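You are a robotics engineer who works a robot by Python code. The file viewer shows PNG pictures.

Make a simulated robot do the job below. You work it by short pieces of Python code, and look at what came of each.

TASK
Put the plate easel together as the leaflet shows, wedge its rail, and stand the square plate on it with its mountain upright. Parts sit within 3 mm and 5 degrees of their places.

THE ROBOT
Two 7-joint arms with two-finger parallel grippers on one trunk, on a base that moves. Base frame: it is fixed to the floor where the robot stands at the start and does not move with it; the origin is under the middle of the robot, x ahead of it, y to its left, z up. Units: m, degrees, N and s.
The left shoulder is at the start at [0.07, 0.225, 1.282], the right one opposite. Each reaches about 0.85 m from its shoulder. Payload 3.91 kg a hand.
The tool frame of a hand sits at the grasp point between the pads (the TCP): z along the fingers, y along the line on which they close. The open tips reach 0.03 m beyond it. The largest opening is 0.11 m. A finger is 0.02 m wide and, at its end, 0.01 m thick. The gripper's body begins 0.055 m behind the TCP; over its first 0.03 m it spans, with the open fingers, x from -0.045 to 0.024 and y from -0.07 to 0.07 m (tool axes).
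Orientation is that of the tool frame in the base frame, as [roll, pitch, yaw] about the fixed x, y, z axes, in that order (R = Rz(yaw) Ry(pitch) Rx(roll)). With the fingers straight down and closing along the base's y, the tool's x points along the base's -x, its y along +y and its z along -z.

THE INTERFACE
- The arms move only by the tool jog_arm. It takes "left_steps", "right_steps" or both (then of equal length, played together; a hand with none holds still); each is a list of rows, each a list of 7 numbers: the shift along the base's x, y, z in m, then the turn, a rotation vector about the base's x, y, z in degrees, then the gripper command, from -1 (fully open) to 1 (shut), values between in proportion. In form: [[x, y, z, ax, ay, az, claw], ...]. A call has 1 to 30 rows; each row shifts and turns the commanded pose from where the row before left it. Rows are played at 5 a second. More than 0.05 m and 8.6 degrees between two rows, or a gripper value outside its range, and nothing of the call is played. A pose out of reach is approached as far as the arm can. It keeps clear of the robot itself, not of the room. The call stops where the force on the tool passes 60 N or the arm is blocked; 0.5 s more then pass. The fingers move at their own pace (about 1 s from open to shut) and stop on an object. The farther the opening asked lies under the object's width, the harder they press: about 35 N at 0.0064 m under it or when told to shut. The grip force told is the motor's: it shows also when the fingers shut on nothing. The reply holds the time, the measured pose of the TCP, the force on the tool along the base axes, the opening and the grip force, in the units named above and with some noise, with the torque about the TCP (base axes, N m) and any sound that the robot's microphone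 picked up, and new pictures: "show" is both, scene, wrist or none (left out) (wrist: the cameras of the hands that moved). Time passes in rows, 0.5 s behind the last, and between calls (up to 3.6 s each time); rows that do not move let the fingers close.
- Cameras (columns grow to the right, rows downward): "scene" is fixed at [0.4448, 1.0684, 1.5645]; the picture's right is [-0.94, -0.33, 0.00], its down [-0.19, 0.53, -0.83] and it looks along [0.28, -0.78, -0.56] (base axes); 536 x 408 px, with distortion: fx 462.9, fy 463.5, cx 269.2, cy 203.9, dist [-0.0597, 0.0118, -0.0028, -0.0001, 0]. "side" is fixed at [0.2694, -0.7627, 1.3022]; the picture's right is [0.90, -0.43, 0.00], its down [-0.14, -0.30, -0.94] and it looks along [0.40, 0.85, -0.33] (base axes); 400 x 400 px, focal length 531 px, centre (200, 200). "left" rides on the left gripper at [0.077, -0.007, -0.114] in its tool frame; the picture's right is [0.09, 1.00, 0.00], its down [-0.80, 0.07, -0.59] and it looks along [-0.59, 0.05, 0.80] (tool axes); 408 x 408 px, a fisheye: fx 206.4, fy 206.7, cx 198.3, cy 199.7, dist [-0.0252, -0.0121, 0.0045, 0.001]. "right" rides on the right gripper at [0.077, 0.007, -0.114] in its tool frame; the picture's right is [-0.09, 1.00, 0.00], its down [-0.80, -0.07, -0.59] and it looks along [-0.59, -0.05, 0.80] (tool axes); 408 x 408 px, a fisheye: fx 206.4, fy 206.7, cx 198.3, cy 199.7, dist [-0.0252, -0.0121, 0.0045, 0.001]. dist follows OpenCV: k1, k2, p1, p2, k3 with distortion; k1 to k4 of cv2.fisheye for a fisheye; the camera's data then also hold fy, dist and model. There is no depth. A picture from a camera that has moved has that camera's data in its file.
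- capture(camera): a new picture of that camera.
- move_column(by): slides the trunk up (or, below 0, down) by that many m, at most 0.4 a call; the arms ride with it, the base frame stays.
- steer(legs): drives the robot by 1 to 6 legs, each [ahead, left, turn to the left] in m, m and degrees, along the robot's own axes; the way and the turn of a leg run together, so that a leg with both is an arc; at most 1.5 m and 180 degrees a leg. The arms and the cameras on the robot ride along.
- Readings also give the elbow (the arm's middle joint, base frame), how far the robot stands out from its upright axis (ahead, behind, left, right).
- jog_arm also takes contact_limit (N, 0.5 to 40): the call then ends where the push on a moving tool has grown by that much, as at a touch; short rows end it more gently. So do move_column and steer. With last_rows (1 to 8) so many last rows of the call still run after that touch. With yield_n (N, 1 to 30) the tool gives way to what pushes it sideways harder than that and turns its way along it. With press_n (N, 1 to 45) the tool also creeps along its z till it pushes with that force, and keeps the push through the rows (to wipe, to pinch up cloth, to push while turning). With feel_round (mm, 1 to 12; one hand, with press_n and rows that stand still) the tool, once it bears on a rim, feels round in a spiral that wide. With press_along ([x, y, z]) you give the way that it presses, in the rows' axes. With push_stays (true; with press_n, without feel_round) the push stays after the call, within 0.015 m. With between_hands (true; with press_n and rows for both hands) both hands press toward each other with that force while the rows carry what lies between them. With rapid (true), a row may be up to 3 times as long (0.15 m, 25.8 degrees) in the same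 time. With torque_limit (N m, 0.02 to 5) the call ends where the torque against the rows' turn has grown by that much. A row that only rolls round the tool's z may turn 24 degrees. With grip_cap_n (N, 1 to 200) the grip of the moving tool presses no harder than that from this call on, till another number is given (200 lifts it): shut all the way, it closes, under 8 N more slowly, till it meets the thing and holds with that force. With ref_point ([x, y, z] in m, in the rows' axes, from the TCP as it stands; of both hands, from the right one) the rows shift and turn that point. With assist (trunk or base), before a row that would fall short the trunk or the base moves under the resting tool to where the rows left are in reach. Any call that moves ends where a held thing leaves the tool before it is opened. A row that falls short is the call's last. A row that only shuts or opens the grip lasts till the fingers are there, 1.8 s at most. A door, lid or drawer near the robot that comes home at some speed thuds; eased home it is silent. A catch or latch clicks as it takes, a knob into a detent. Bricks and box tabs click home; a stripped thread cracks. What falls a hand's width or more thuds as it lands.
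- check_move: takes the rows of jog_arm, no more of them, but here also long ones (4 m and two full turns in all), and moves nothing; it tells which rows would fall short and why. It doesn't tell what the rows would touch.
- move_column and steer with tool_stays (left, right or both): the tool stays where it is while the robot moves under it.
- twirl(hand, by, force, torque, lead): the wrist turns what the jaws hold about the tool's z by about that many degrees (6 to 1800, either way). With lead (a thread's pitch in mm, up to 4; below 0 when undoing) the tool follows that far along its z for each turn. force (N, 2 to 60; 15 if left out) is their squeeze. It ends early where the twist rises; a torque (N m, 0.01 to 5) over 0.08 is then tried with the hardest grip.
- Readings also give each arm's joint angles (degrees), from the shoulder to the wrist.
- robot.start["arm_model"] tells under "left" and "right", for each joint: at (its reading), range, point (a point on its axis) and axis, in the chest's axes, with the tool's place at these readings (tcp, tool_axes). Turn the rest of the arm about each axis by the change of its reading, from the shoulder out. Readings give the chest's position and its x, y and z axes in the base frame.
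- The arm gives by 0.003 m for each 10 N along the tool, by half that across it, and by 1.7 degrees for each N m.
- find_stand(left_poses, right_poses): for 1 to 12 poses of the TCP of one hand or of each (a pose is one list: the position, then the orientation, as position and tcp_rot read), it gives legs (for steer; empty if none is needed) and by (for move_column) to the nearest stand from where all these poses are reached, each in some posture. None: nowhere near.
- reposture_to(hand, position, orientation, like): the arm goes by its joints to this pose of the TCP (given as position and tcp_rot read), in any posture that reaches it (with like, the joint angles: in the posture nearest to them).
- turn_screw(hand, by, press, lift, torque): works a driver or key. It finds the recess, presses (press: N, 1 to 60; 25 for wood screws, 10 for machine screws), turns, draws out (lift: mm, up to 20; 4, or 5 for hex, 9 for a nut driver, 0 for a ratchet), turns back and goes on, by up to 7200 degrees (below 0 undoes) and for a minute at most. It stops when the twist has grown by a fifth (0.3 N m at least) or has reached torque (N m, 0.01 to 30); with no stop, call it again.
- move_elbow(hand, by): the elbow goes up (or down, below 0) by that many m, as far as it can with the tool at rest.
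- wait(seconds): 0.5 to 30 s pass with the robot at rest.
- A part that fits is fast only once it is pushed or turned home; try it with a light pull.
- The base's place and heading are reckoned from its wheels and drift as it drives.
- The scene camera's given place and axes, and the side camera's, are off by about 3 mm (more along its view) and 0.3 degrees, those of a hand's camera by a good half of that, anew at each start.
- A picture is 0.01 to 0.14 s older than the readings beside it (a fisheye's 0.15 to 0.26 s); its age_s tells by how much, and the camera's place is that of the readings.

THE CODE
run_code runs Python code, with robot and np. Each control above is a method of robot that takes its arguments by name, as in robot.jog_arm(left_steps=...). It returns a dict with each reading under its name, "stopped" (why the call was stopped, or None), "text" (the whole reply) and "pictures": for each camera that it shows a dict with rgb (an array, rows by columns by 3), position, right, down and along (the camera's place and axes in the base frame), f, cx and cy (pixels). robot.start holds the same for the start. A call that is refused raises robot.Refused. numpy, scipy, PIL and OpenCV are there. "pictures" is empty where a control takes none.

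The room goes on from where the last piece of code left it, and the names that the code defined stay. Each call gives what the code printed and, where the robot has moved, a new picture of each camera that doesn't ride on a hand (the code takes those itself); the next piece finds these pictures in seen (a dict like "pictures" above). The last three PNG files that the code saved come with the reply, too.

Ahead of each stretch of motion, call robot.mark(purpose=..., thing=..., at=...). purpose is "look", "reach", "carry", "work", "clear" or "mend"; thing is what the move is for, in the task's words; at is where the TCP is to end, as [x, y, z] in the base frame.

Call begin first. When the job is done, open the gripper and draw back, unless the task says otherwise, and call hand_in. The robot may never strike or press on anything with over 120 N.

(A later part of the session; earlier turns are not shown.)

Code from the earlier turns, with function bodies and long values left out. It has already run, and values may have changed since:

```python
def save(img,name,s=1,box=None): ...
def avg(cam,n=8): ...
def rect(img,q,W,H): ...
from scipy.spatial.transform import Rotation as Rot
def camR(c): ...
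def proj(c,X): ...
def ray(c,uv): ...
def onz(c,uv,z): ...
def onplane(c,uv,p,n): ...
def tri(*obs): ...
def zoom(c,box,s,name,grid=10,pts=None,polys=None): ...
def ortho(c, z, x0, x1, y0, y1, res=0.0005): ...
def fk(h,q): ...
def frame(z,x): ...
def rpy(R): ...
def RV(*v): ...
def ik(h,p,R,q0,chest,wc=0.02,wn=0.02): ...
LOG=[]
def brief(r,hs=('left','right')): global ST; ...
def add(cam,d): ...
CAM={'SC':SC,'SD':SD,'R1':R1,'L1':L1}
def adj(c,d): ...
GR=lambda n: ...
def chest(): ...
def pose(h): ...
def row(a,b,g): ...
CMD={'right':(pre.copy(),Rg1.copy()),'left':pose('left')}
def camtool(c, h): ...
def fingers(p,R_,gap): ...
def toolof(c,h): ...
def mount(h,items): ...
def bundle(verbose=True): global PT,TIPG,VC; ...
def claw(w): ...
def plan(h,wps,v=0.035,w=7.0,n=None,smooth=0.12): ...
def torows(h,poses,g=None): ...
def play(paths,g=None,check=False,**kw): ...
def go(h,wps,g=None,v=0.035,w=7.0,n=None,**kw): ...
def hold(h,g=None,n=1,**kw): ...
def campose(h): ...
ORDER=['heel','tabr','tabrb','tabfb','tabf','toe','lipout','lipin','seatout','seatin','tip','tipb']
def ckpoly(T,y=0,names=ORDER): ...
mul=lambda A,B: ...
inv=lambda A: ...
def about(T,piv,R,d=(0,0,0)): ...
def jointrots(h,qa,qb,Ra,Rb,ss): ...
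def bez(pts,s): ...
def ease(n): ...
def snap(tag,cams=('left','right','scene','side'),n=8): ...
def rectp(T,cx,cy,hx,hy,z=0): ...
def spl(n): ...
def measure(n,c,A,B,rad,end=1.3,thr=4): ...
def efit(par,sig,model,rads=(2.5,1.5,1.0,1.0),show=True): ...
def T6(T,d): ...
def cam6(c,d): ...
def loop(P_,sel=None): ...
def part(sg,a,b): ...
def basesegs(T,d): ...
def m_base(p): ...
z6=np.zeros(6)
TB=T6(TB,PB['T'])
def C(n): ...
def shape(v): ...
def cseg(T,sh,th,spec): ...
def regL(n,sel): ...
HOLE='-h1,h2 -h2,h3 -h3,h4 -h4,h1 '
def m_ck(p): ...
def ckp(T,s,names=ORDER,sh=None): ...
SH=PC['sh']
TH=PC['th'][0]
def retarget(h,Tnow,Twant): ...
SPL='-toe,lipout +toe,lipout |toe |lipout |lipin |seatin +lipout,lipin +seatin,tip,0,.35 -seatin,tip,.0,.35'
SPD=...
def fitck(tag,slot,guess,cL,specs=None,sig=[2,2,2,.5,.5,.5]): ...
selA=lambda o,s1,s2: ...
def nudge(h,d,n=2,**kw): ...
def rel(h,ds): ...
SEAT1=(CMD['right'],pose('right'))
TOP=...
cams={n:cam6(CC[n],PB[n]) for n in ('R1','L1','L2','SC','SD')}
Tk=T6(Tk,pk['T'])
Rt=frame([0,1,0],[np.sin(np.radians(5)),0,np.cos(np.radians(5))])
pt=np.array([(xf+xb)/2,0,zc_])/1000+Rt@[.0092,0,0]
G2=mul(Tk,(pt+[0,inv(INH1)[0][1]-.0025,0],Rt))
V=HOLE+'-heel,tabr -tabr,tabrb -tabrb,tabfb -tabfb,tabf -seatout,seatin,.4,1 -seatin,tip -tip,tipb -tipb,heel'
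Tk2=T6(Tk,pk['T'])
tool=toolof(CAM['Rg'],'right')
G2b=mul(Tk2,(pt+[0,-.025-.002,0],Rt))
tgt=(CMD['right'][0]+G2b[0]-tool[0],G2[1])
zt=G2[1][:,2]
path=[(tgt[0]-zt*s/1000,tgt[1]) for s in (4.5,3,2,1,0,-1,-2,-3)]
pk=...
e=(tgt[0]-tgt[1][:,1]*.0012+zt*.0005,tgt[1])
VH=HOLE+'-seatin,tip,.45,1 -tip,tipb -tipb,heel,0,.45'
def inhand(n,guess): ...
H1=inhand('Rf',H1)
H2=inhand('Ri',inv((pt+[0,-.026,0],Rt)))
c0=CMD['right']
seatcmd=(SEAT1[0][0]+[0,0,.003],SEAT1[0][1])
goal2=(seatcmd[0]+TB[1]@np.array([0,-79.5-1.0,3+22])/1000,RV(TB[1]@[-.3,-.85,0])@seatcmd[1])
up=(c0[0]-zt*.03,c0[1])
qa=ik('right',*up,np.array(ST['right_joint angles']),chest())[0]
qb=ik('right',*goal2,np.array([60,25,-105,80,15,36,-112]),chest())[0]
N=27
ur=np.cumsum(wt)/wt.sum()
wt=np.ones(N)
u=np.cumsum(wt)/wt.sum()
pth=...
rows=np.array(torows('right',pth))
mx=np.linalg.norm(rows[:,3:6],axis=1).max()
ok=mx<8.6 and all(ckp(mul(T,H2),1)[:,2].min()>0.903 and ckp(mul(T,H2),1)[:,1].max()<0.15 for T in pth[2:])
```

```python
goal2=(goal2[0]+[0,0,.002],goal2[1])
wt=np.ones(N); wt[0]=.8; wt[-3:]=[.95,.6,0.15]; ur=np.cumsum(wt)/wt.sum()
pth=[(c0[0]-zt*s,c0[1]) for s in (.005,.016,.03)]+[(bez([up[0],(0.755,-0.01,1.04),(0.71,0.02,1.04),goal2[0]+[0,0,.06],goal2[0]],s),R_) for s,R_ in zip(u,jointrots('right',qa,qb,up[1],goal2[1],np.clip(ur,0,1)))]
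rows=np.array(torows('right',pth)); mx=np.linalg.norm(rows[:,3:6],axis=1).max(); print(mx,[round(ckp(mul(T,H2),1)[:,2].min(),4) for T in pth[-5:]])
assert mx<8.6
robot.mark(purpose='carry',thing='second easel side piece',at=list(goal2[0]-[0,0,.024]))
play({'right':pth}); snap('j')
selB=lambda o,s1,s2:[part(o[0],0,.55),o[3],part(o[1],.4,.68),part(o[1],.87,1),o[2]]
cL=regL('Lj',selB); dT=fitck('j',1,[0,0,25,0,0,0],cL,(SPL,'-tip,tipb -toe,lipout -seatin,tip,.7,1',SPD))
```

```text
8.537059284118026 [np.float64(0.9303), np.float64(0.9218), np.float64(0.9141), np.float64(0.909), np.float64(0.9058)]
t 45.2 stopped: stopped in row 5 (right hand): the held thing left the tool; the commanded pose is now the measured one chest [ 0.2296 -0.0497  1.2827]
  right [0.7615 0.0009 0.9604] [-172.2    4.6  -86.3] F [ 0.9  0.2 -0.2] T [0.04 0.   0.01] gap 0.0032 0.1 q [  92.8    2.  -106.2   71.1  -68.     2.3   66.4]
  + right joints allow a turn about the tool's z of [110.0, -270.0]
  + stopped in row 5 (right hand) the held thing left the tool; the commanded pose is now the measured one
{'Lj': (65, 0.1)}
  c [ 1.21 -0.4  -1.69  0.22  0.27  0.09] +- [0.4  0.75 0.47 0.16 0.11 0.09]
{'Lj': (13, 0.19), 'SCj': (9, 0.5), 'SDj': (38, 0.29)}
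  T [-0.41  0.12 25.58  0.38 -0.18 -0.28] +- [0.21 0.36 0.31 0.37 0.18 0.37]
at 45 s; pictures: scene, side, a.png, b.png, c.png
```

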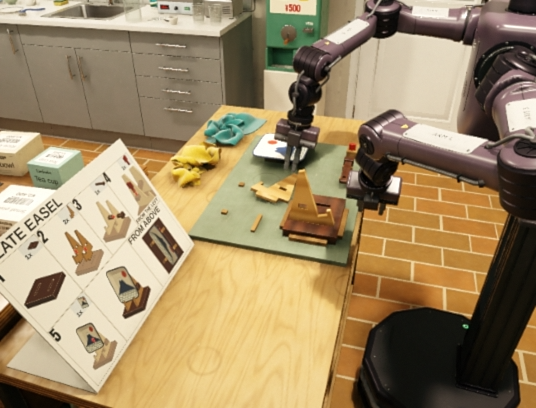

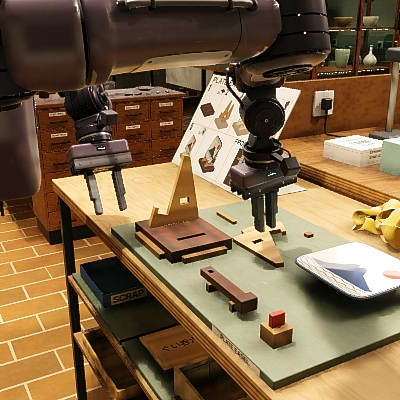

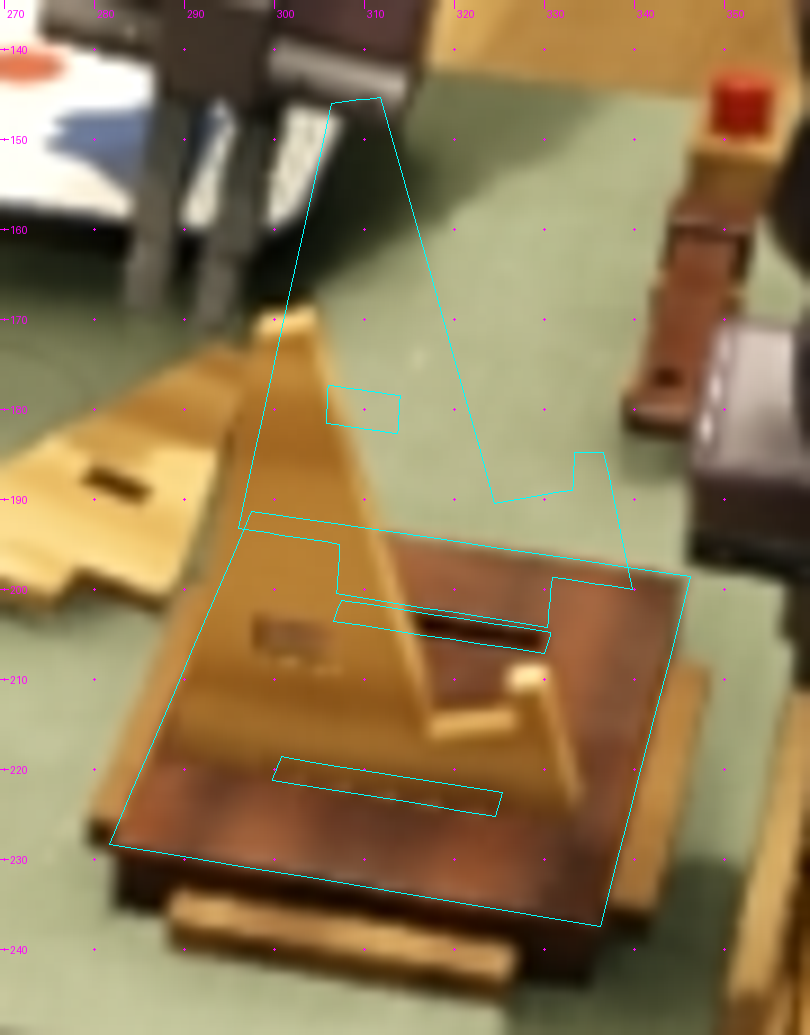

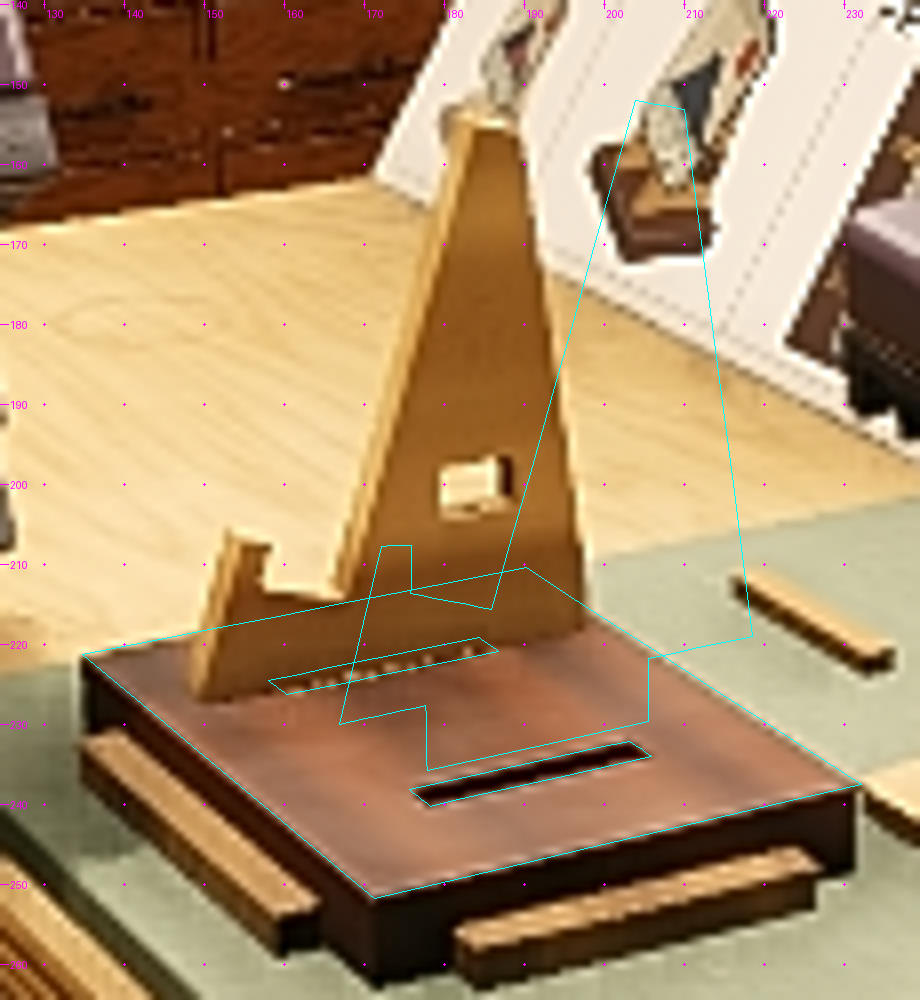

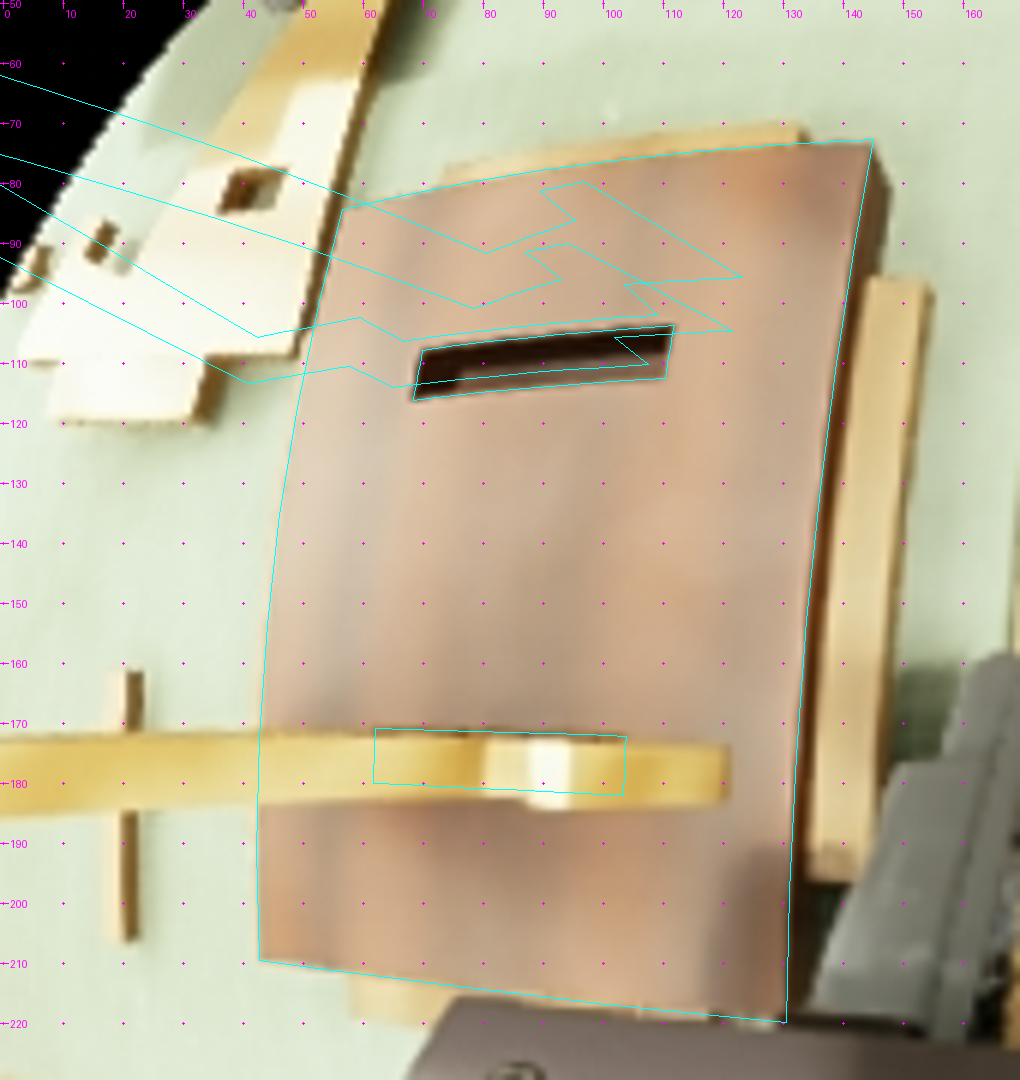

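```python
V2=HOLE+'-heel,tabr -tabr,tabrb -tabrb,tabfb -seatin,tip -tip,tipb -tipb,heel'
pk=efit(dict(T=z6),dict(T=[3,1,3,.5,2,1]),lambda p:{n:(c,cseg(T6(Tk,p['T']),SH,TH,TOP)) for n,c in (('Lj',cL),('SCj',C('SCj')),('SDj',C('SDj')))},rads=(3,2,1.5,1))
Tk3=T6(Tk,pk['T']); print(ckp(Tk3,1)[[0,5,10,11]])
P2=np.array([shape(SH)[k] for k in ORDER]); x_,y_=P2.T; cr=x_*np.roll(y_,-1)-np.roll(x_,-1)*y_; print('area',cr.sum()/2,'centroid',((x_+np.roll(x_,-1))*cr).sum()/3/cr.sum(),((y_+np.roll(y_,-1))*cr).sum()/3/cr.sum())
toB=lambda X:(np.array(X)-TB[0])@TB[1]*1000
print('heel in base frame, before/now',toB(ckp(Tk,1)[0]),toB(ckp(Tk,-1)[0]),toB(ckp(Tk3,1)[0]),toB(ckp(Tk3,-1)[0]))
print('front fence outer corner',toB(tri((cams['L2'],(154.3,94.5)),(cams['SD'],(159,254.3)),(cams['SC'],(348.5,208.5)))[0]))
save(CAM['Rj']['rgb'],'r.png',3); zoom(C('Rg'),(210,160,280,230),12,'a.png',polys=[rectp(TB,71.5,0,6,59.5,0)*0+np.array([TB[0]+TB[1]@np.array(v)/1000 for v in ((65.5,-60,-10),(77.5,-60,-10),(77.5,60,-10),(65.5,60,-10))])])
print(LOG[-1]['text'][-400:])
```

```text
{'Lj': (102, 0.19), 'SCj': (78, 0.2), 'SDj': (87, 0.2)}
  T [-0.48  0.06  0.99  0.09  1.94 -0.04] +- [0.1  0.09 0.07 0.1  0.08 0.11]
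[[ 0.7418  0.0877  0.8758]
 [ 0.8521  0.0837  0.8941]
 [ 0.7698 -0.0525  0.8787]
 [ 0.7571 -0.0482  0.8766]]
area -8318.424504511542 centroid 14.697947670150887 40.683768842406856
heel in base frame, before/now [ 83.8043 -56.0177 -24.4804] [ 82.1279 -55.9994 -14.6184] [ 84.3769 -55.0532 -24.4082] [ 82.7086 -55.0203 -14.5448]
front fence outer corner [-76.7013 -58.6899 -12.6613]
bout the tool's z of: [110.0, -270.0]
trunk travel left (down, up): [-0.778, 0.162]
robot x, y, heading: [0.2218, -0.0513, -0.3]
stands out: [0.585, 0.265, 0.597, 0.287]
chest position: [0.2296, -0.0497, 1.2827]
chest axes: [[1.0, -0.0089, -0.0034], [0.0089, 1.0, -0.0012], [0.0034, 0.0012, 1.0]]
stopped in row 5 (right hand): the held thing left the tool; the commanded pose is now the measured one
at 45 s; pictures: r.png, a.png
```

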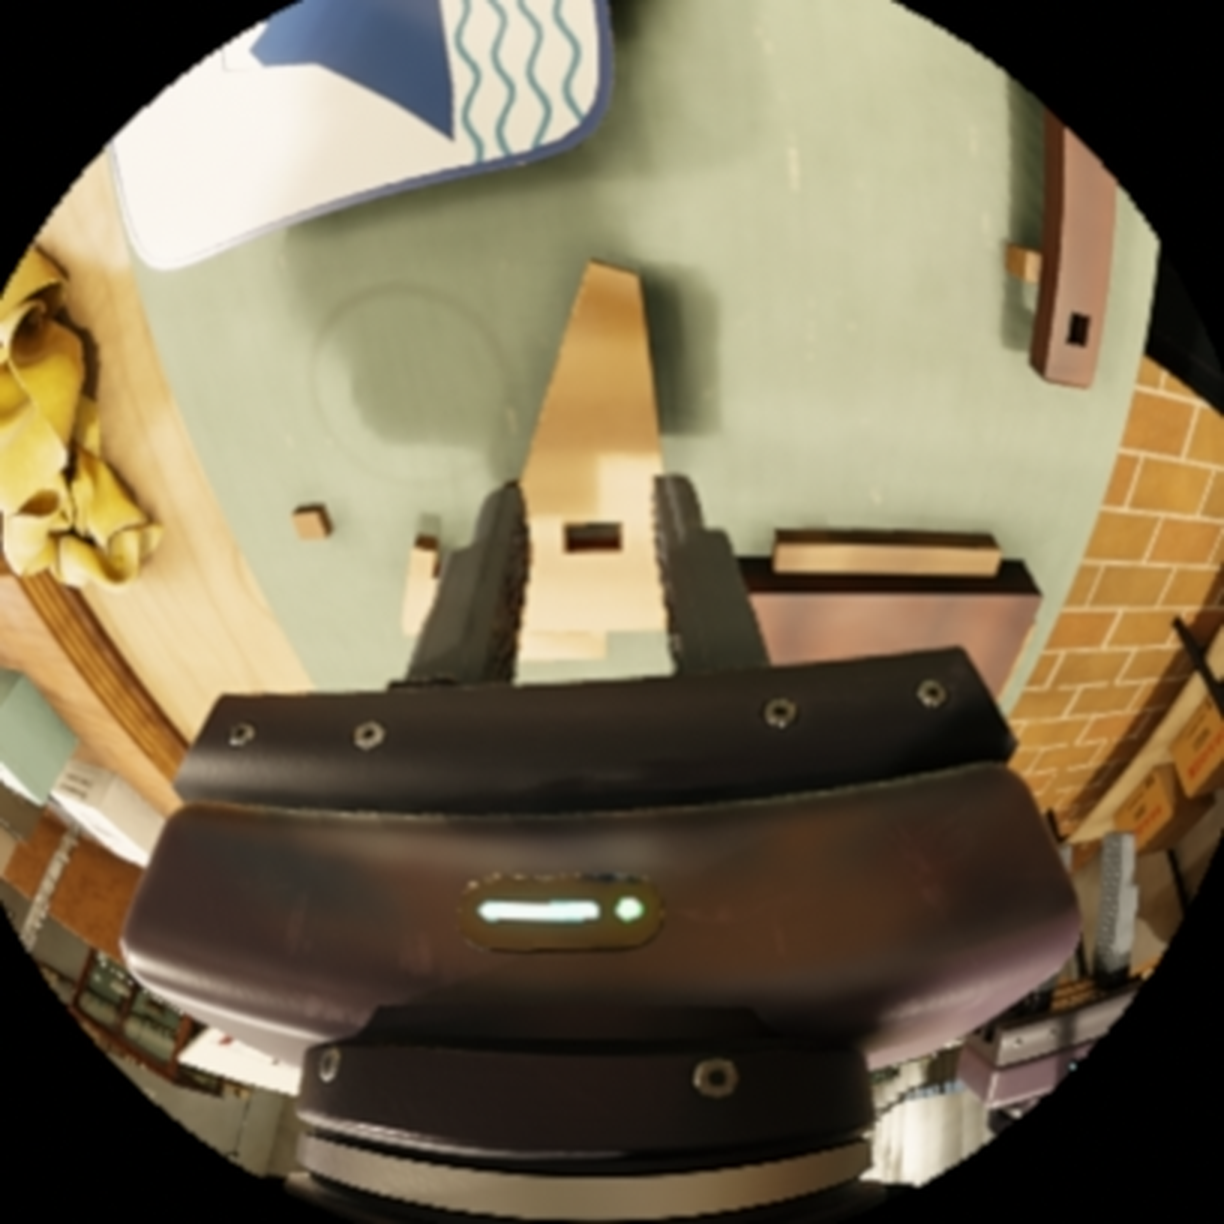

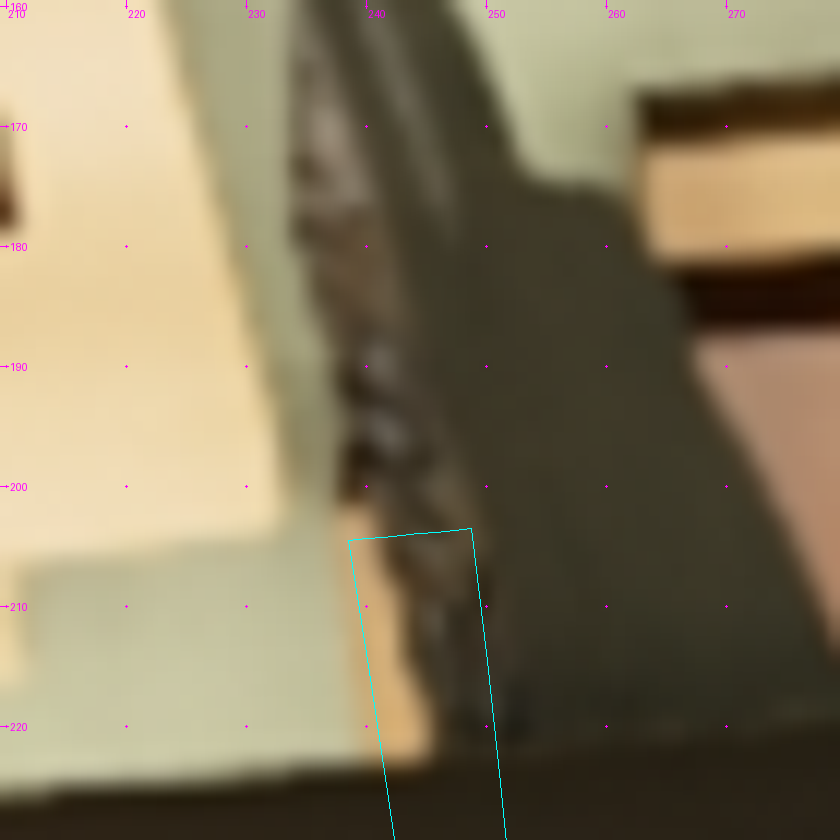

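```python
lf=[l for l in LOG if abs(l['t']-31.9)<.05][0]
def world_fk(l,h='right'):
    p,R_,pts=fk(h,l[h+'_joint angles']); A=np.array(l['chest axes']).T; c=np.array(l['chest position'])
    off=np.array(l[h+'_position'])-(c+A@p); return pts@A.T+c+off
pts=world_fk(lf); print(pts[3:])
zoom(C('SDf'),(150,90,340,280),6,'a.png',pts=pts[4:]); zoom(C('SCf'),(280,80,390,200),9,'b.png',pts=pts[4:])
for uv in [(250,256),(262,256),(235,253),(225,248)]:
    o_,d_=ray(C('SDf'),uv); print(uv,np.linalg.norm(np.cross(pts[4]-o_,d_)))
for q0 in ([67,10,-119,70,31,30,-97],[60,25,-100,80,10,36,-114]):
    q=ik('right',np.array([.684,.072,.96]),goal2[1],np.array(q0),chest(),wc=0)[0]; print(q,fk('right',q)[2][3:6]+chest())
```

```text
[[ 0.5667 -0.3104  1.1569]
 [ 0.659  -0.1043  0.982 ]
 [ 0.6922 -0.0375  0.974 ]
 [ 0.6888  0.0174  0.9745]]
(250, 256) 0.03544604979152385
(262, 256) 0.0432659924063591
(235, 253) 0.0338814087665711
(225, 248) 0.03831714993237304
[  68.1525   20.6055 -122.3826   75.7638   35.0742   35.8525  -99.0566] [[ 0.5582 -0.3638  1.1674]
 [ 0.6574 -0.181   0.9716]
 [ 0.6961 -0.1176  0.9611]]
[  57.9904   25.6903 -102.0097   78.3865   10.9588   40.0341 -116.0671] [[ 0.5303 -0.3865  1.1326]
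 [ 0.6582 -0.1775  0.9858]
 [ 0.6961 -0.1176  0.9611]]
at 45 s; pictures: a.png, b.png
```

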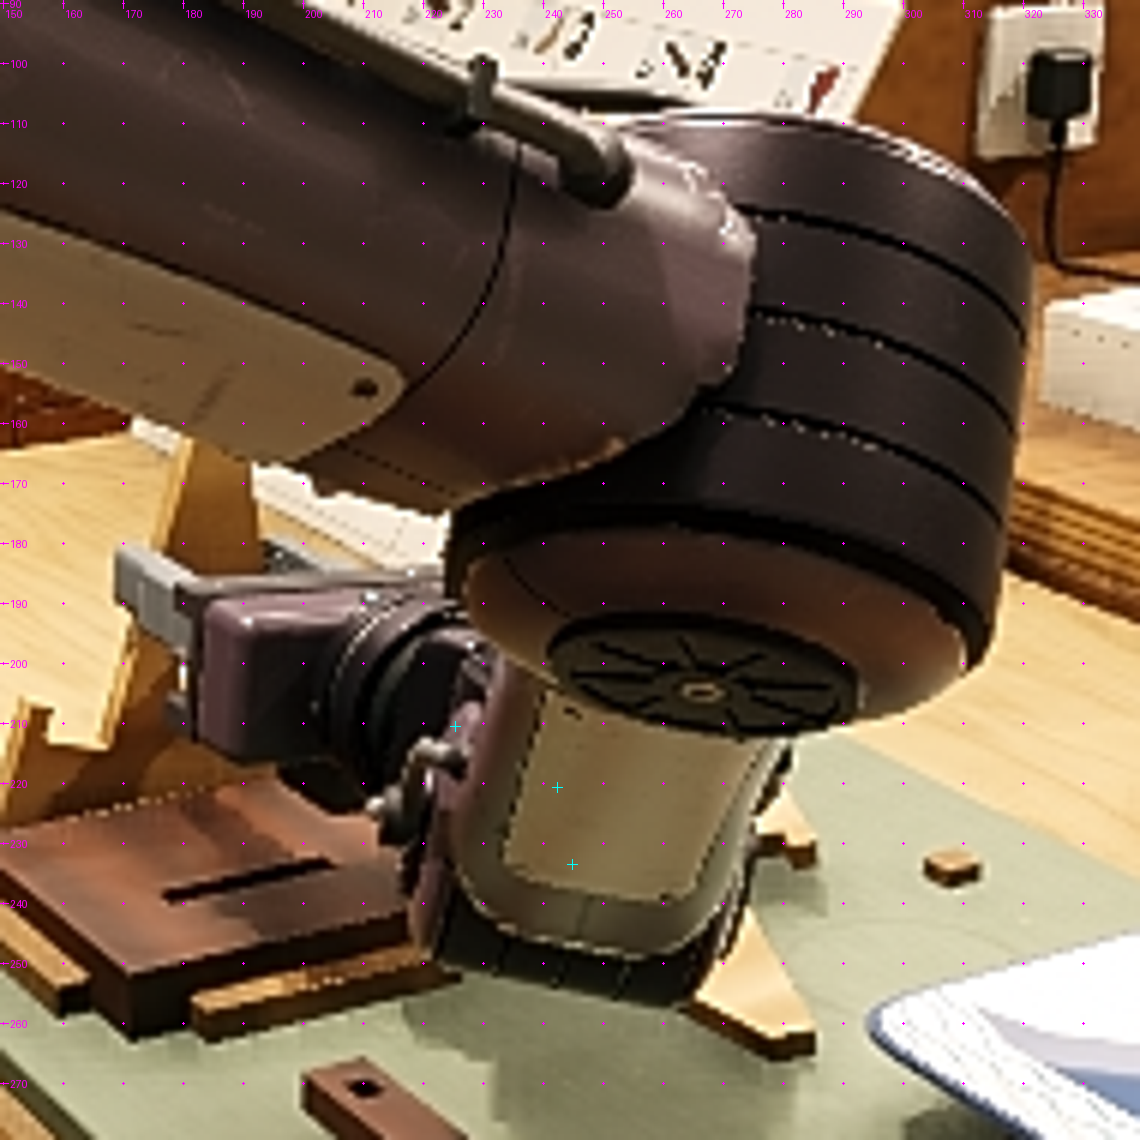

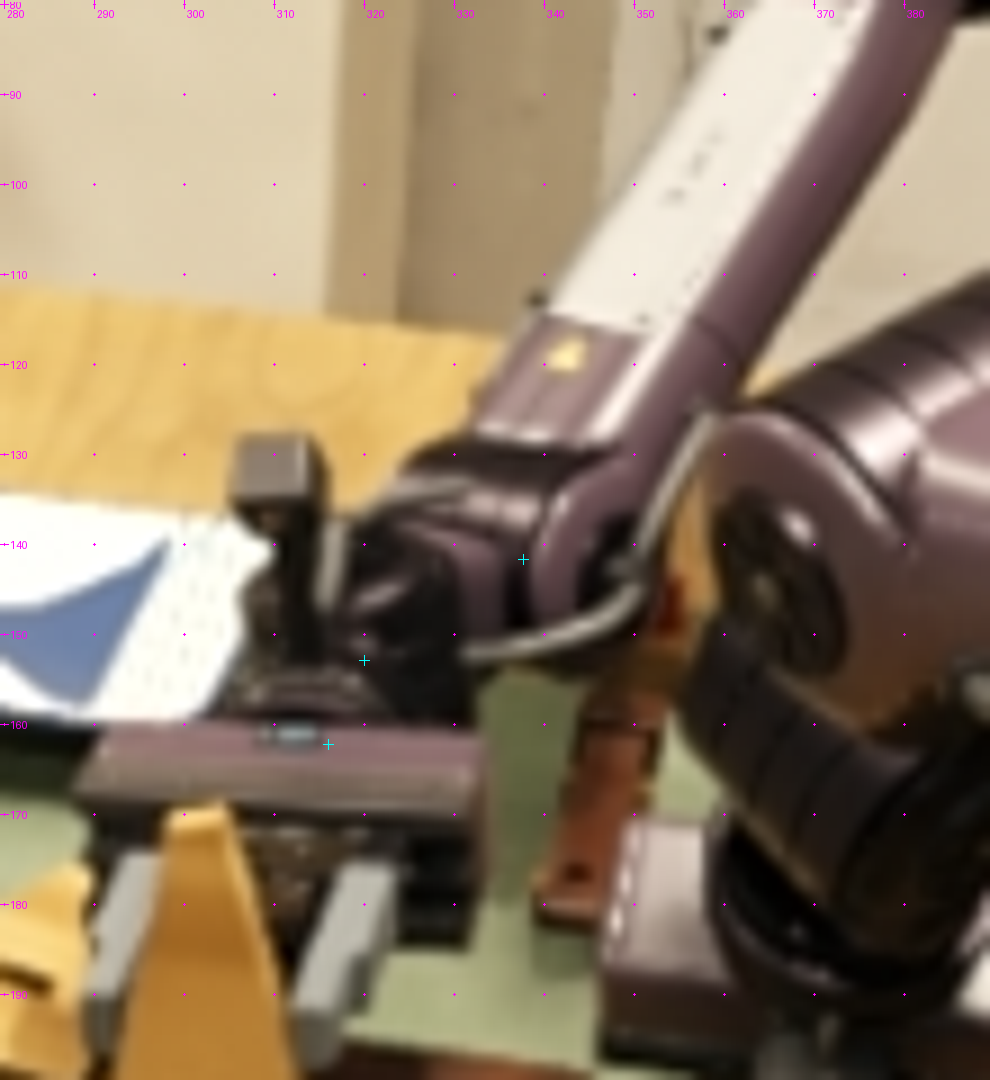

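```python
d=shape(SH); zc_=47.; xf=np.interp(zc_+2.5,[d['seatin'][1],d['tip'][1]],[d['seatin'][0],d['tip'][0]]); xb=np.interp(zc_-2.5,[0,d['tipb'][1]],[d['heel'][0],d['tipb'][0]]); print(xf,xb,xb-xf)
pt=np.array([(xf+xb)/2,0,zc_])/1000+Rt@[.0092,0,0]
G3=mul(Tk3,(pt+[0,-.027,0],Rt)); G3=(G3[0]+[.0003,-.001,-.0012],G3[1]); zt=G3[1][:,2]; print(G3)
robot.mark(purpose='mend',thing='second easel side piece',at=list(G3[0]))
pth=plan('right',[(G3[0]-zt*.035,G3[1])],n=5)+[(G3[0]-zt*s/1000,G3[1]) for s in (27,17,9,5)]
play({'right':pth},{'right':claw(.067)})
r=play({'right':[(G3[0]-zt*s/1000,G3[1]) for s in (3.5,2,1,0,-1,-2,-3)]},contact_limit=3)
snap('k',('right','side'))
VH=HOLE+'-seatin,tip,.3,1 -tip,tipb -tipb,heel,0,.55'
Hk=inhand('Rk',inv((pt+[0,-.027,0],Rt))); print(pt*1000)
zoom(CAM['Rk'],(130,50,280,240),6,'a.png'); zoom(CAM['SDk'],(210,185,310,275),9,'b.png')
```

```text
-3.063635005403576 52.74327771013082 55.806912715534395
(array([0.7682, 0.029 , 0.9107]), array([[-0.1189, -0.9793,  0.1639],
       [-0.9924,  0.1225,  0.0121],
       [-0.032 , -0.1612, -0.9864]]))
t 47.5 stopped: None chest [ 0.2282 -0.0467  1.282 ]
  right [0.7669 0.0296 0.9172] [-170.9    1.9  -96.5] F [-0.9 -0.5  0. ] T [0.   0.02 0.  ] gap 0.0666 0.0 q [  87.    -8.5 -108.8   57.3  -68.3   -1.1   73.8]
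  + right joints allow a turn about the tool's z of [120.0, -150.0]
  off [-0.5084  0.6548  1.6165] [0.0881 0.1712 0.3379]
t 49.1 stopped: stopped in row 6 (right hand): the force on the tool changed by as much as was asked; the commanded pose now lies on the row's line, as far along as the tool got chest [ 0.2283 -0.0468  1.282 ]
  right [0.7676 0.0288 0.9117] [-171.     1.9  -96.5] F [-0.3 -0.3  0.5] T [-0.01  0.02  0.01] gap 0.0666 0.0 q [  86.5   -8.8 -109.1   56.4  -67.9   -1.1   73.3]
  + right joints allow a turn about the tool's z of [120.0, -150.0]
  + stopped in row 6 (right hand) the force on the tool changed by as much as was asked; the commanded pose now lies on the row's line, as far along as the tool got
Rk [ 25.1298 -27.1564  54.81  ] [ 1.6129 -0.3343 -0.0738]
[25.6417  0.     56.165 ]
at 49 s; pictures: scene, side, a.png, b.png
```

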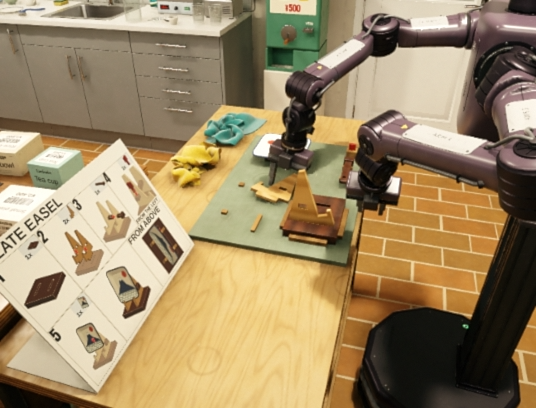

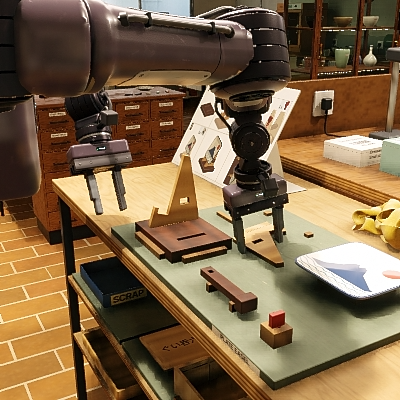

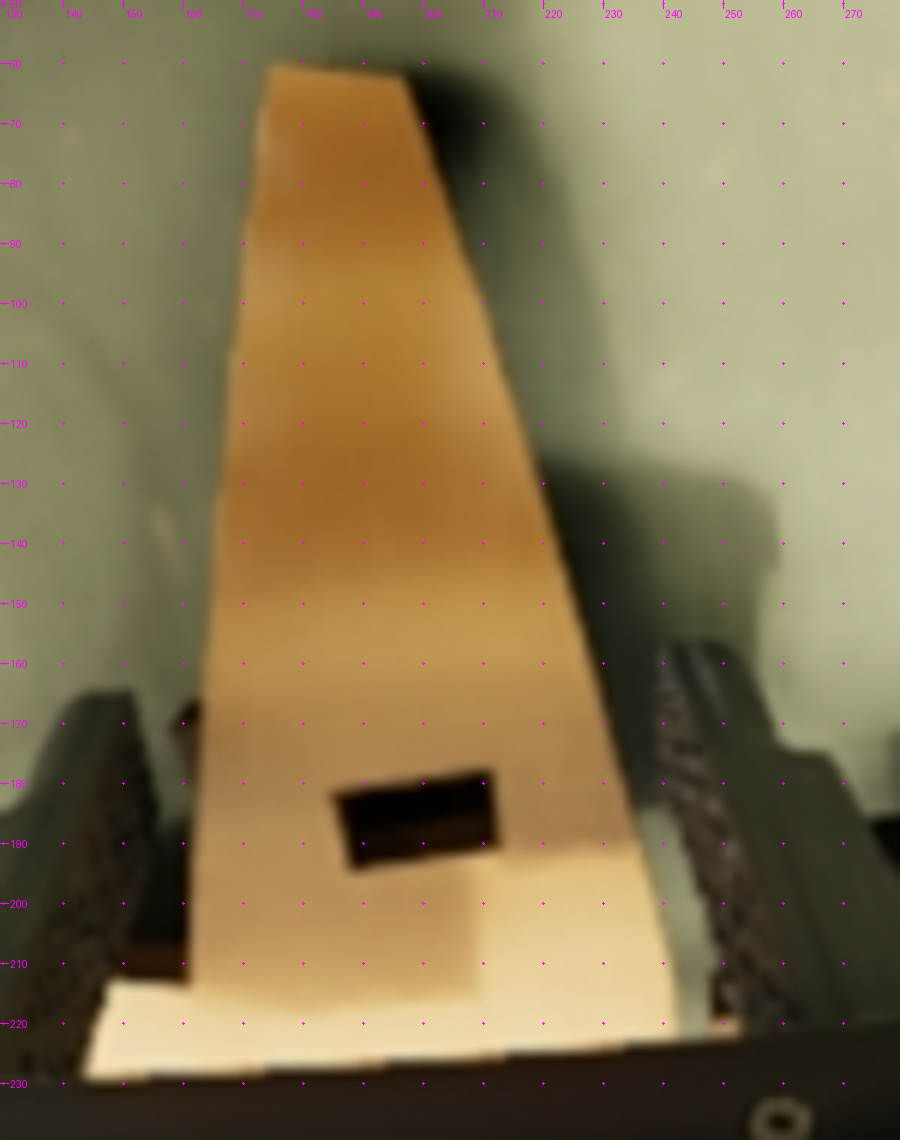

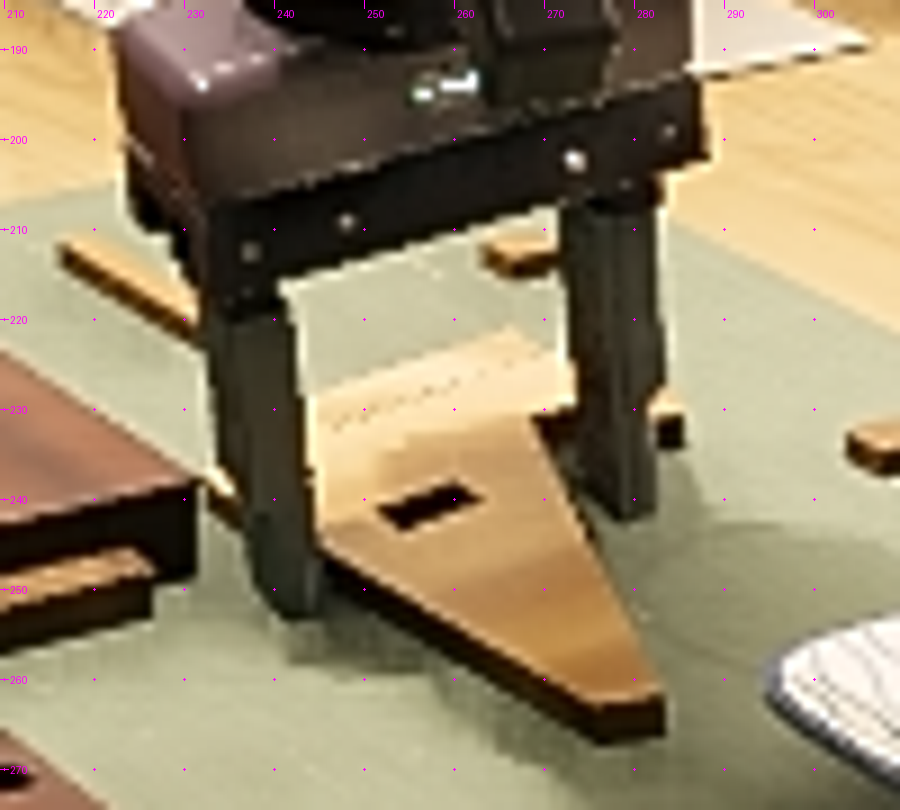

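```python
CMD['right']=(G3[0]-zt*.001,G3[1]); c0=CMD['right']
e1=(c0[0]+zt*.0007+G3[1][:,1]*.0002,c0[1]); e=(c0[0]+zt*.0015+G3[1][:,1]*.0002,c0[1])
play({'right':[e1,e,e,e]},{'right':[claw(.059),claw(.059),1.0,1.0]})
snap('l',('right',)); Hl=inhand('Rl',Hk)
play({'right':[(e[0]+np.array(v)/1000,e[1]) for v in ((0,0,2),(.3,0,5),(.6,0,9),(1,0,14))]})
snap('m',('right','side')); Hm=inhand('Rm',Hl)
zoom(CAM['Rl'],(130,50,280,240),6,'a.png'); zoom(CAM['Rm'],(130,50,280,240),6,'b.png'); zoom(CAM['SDm'],(210,185,310,275),9,'c.png')
```

```text
t 50.9 stopped: None chest [ 0.2288 -0.0478  1.2837]
  right [0.7658 0.03   0.9107] [-170.9    1.9  -96.9] F [-0.3 -0.8  3.1] T [0.01 0.02 0.  ] gap 0.0559 34.7 q [  86.3   -8.8 -109.    56.4  -67.9   -1.3   73.7]
  + left_mean force [0.06, -0.08, -0.19]
  + right_mean force [-0.99, 0.04, 2.95]
  + right joints allow a turn about the tool's z of [140.0, -150.0]
  off [-2.3138  0.9635  0.5739] [ 0.0887  0.1709 -0.0621]
Rl [ 25.4408 -26.6425  54.3031] [ 2.5004 -0.2346 -0.2344]
t 52.2 stopped: None chest [ 0.2294 -0.0469  1.2821]
  right [0.7688 0.0296 0.925 ] [-170.9    1.9  -96.9] F [-0.4 -0.3  0.1] T [-0.01  0.03 -0.01] gap 0.0559 34.7 q [  87.7   -8.2 -107.8   57.8  -69.4   -1.1   74.1]
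  + right joints allow a turn about the tool's z of [110.0, -160.0]
  off [-0.3138  0.5635  0.8739] [ 0.0887  0.1709 -0.0621]
Rm [ 25.3759 -26.6376  54.0556] [ 3.0547 -0.1378 -0.3965]
at 52 s; pictures: scene, side, a.png, b.png, c.png
```

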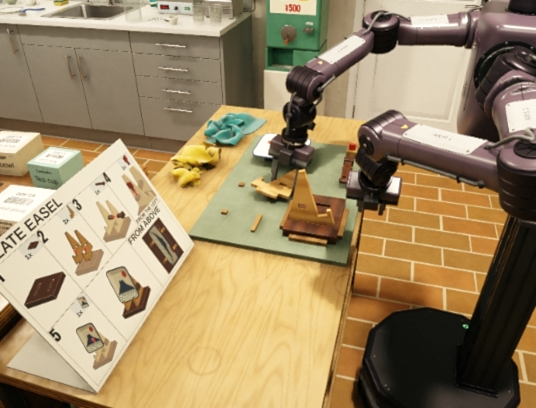

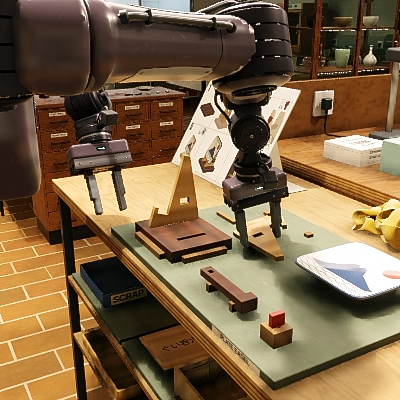

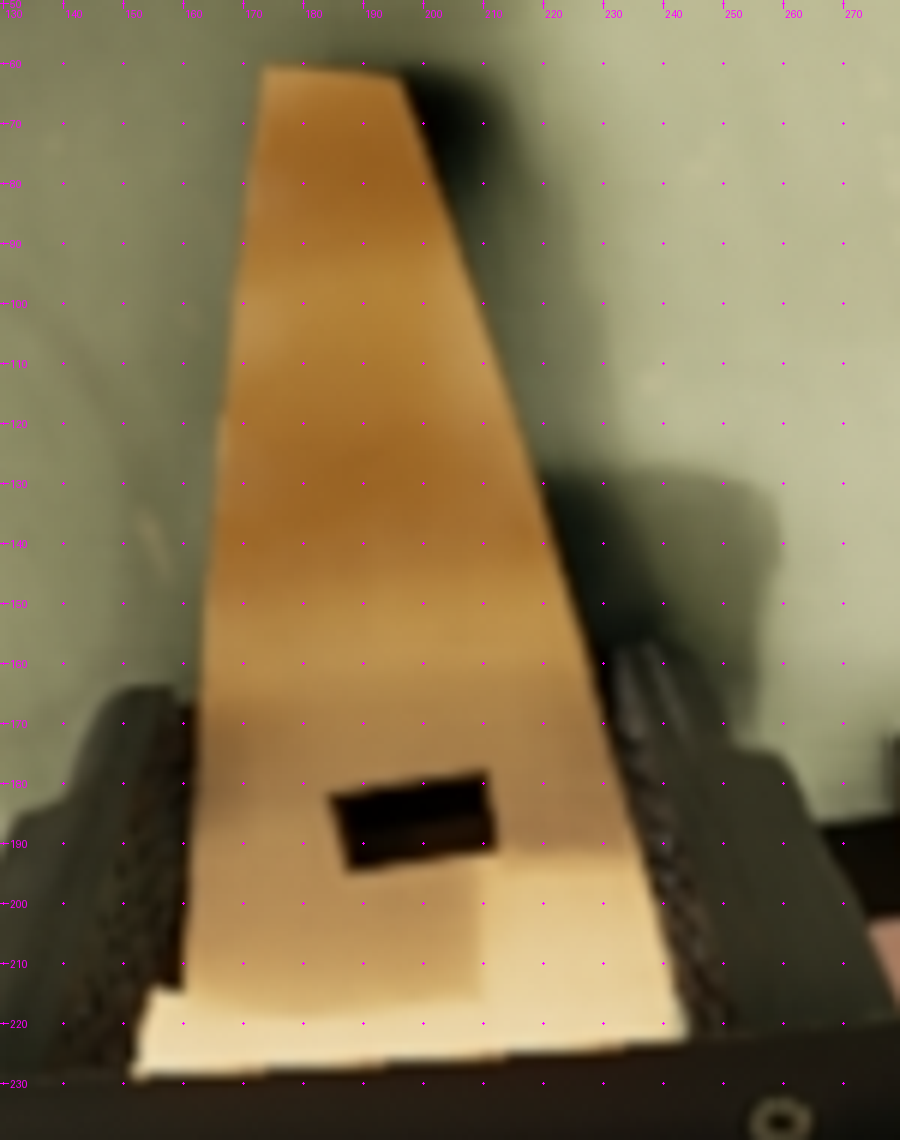

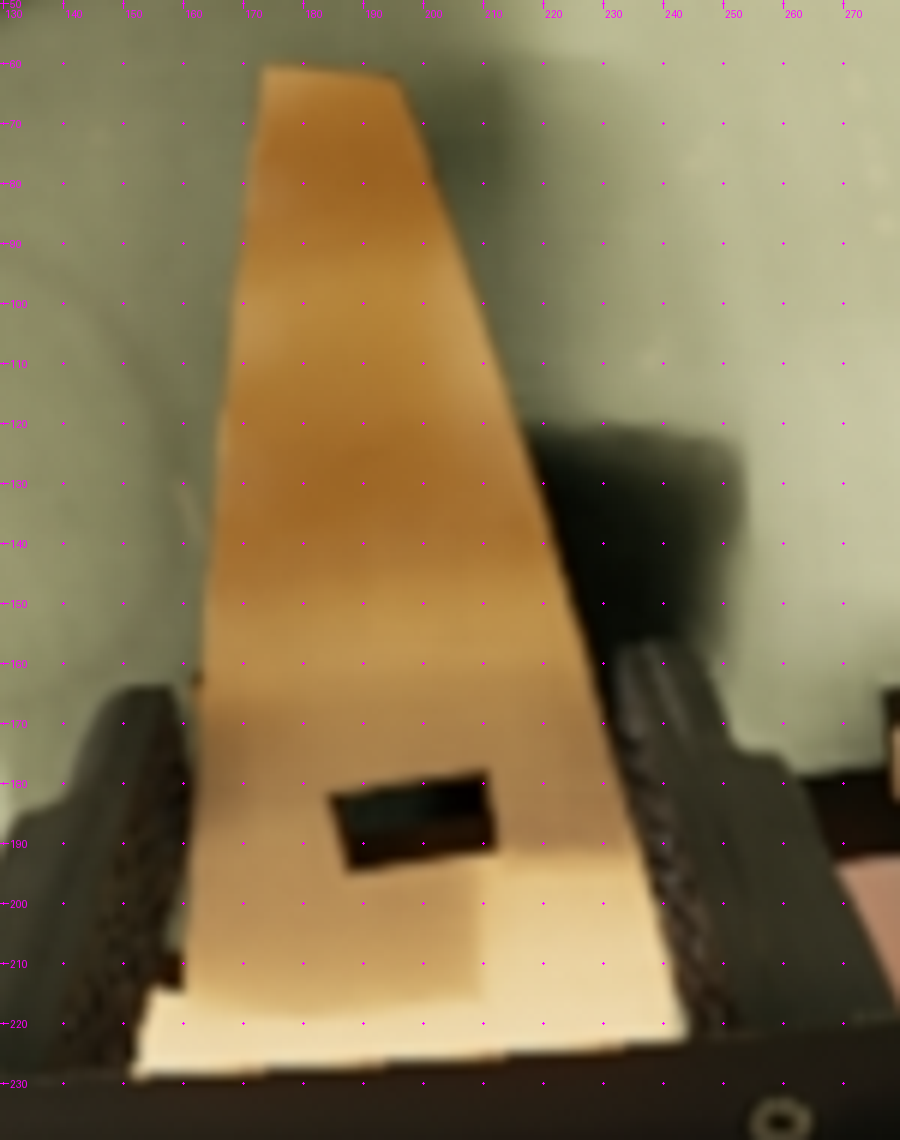

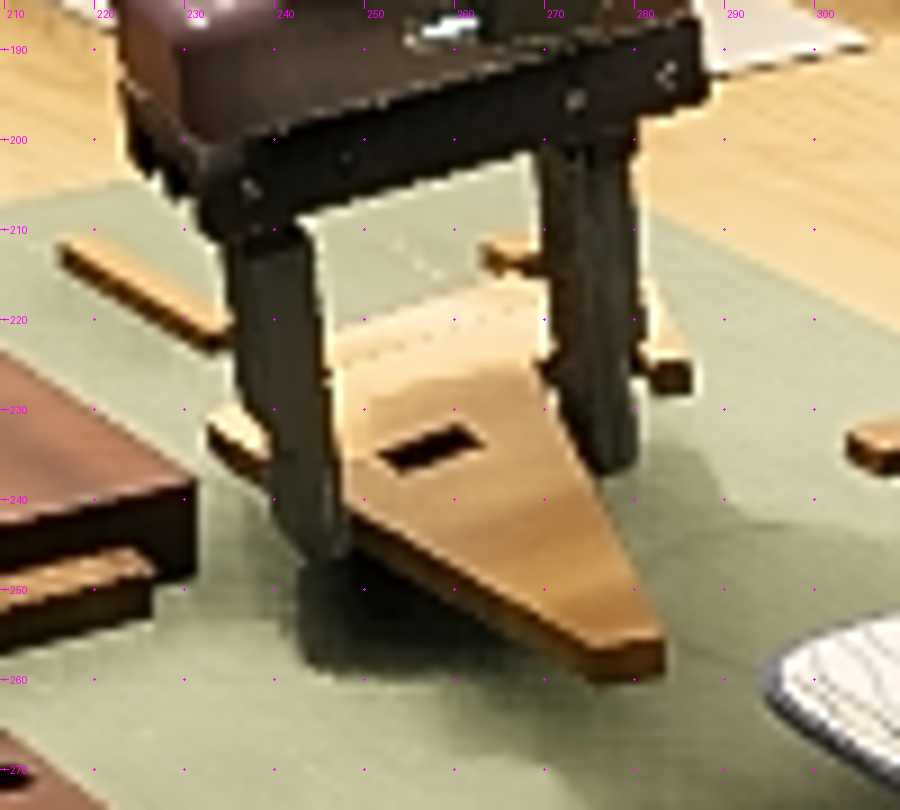

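```python
c0=CMD['right']; H2=inv((np.array([.0255,-.0266,.055]),Rt))
goal2=(seatcmd[0]+TB[1]@np.array([-2.2,-79.5-1.0,-22.4+25])/1000,goal2[1])
up=(c0[0]+[0,0,.012],c0[1])
qa=ik('right',*up,np.array(ST['right_joint angles']),chest())[0]; qb=ik('right',*goal2,np.array([60,25,-105,80,15,36,-112]),chest())[0]
N=34; wt=np.ones(N); wt[:2]=[.4,.75]; wt[-5:]=[.9,.6,.3,0,0]; ur=np.cumsum(wt)/wt.sum(); wt=np.ones(N); wt[-2:]=[.7,.35]; u=np.cumsum(wt)/wt.sum()
pth=[(c0[0]+[0,0,s],c0[1]) for s in (.004,.012)]+[(bez([up[0],(0.765,0.015,1.03),(0.71,0.03,1.03),goal2[0]+[0,0,.06],goal2[0]],s),R_) for s,R_ in zip(u,jointrots('right',qa,qb,up[1],goal2[1],np.clip(ur,0,1)))]+[goal2]
A_=np.array([np.vstack([ckp(mul(T,H2),1),ckp(mul(T,H2),-1)]) for T in pth]); print(A_[:,:,2].min(1).round(3),A_[:,:,1].max(),A_[:,:,0].min())
assert A_[3:,:,2].min()>.904 and A_[:,:,1].max()<.15
robot.mark(purpose='carry',thing='second easel side piece',at=list(goal2[0]-[0,0,.025]))
r=play({'right':pth[:9]})
if not r['stopped']:
    snap('n',('right',),3); inhand('Rn',Hm)
    r=play({'right':pth[9:]})
snap('o'); inhand('Ro',Hm)
selB=lambda o,s1,s2:[part(o[0],0,.3),o[3],part(o[1],.4,.68),part(o[1],.87,1),o[2]]
cL=regL('Lo',selB); dT=fitck('o',1,[0,0,26,0,0,0],cL,(SPL,'-tip,tipb -toe,lipout -seatin,tip,.7,1',SPD))
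```

```text
[0.892 0.9   0.911 0.919 0.925 0.929 0.934 0.937 0.94  0.944 0.947 0.95  0.954 0.959 0.964 0.97  0.977 0.981 0.978 0.974 0.97  0.965 0.961 0.957 0.953 0.95
 0.946 0.944 0.939 0.934 0.929 0.925 0.92  0.914 0.909 0.906 0.906] 0.1260314309916888 0.5921790157151379
t 54.5 stopped: None chest [ 0.23   -0.0477  1.2818]
  right [0.754  0.0254 0.9935] [-168.7   16.5  -57.3] F [ 0.3 -0.9 -0.6] T [ 0.01 -0.01  0.  ] gap 0.0557 35.3 q [  94.2    8.9 -103.7   75.4  -59.1   13.8   38.6]
  + right joints allow a turn about the tool's z of [150.0, -240.0]
  off [-0.7763  0.6633 -0.4293] [0.2626 0.2916 0.0985]
Rn [ 25.3987 -26.6033  53.5955] [ 4.0474  0.0898 -0.452 ]
t 60.4 stopped: None chest [ 0.2291 -0.0493  1.2817]
  right [0.6832 0.072  0.9789] [-91.8 -85.3   5.1] F [ 0.5 -0.4  0.1] T [-0.02 -0.02  0.  ] gap 0.0554 33.2 q [  68.4   23.6 -117.2   80.9   28.    35.5 -103.1]
  + right joints allow a turn about the tool's z of [350.0, -90.0]
  off [-0.0105  0.3516  0.0832] [ 0.1529  0.3193 -0.3292]
Ro [ 25.2853 -26.7731  53.8806] [ 5.9203  0.4489 -0.4057]
{'Lo': (64, 0.14)}
  c [ 1.61 -0.64 -2.12  0.16  0.27  0.05] +- [0.39 0.77 0.45 0.16 0.11 0.09]
{'Lo': (80, 0.12), 'SCo': (13, 0.19), 'SDo': (43, 0.23)}
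  T [-1.26  1.12 24.87 -0.98  0.39 -0.15] +- [0.09 0.15 0.14 0.18 0.1  0.14]
at 60 s; pictures: scene, side, a.png, b.png, c.png
```

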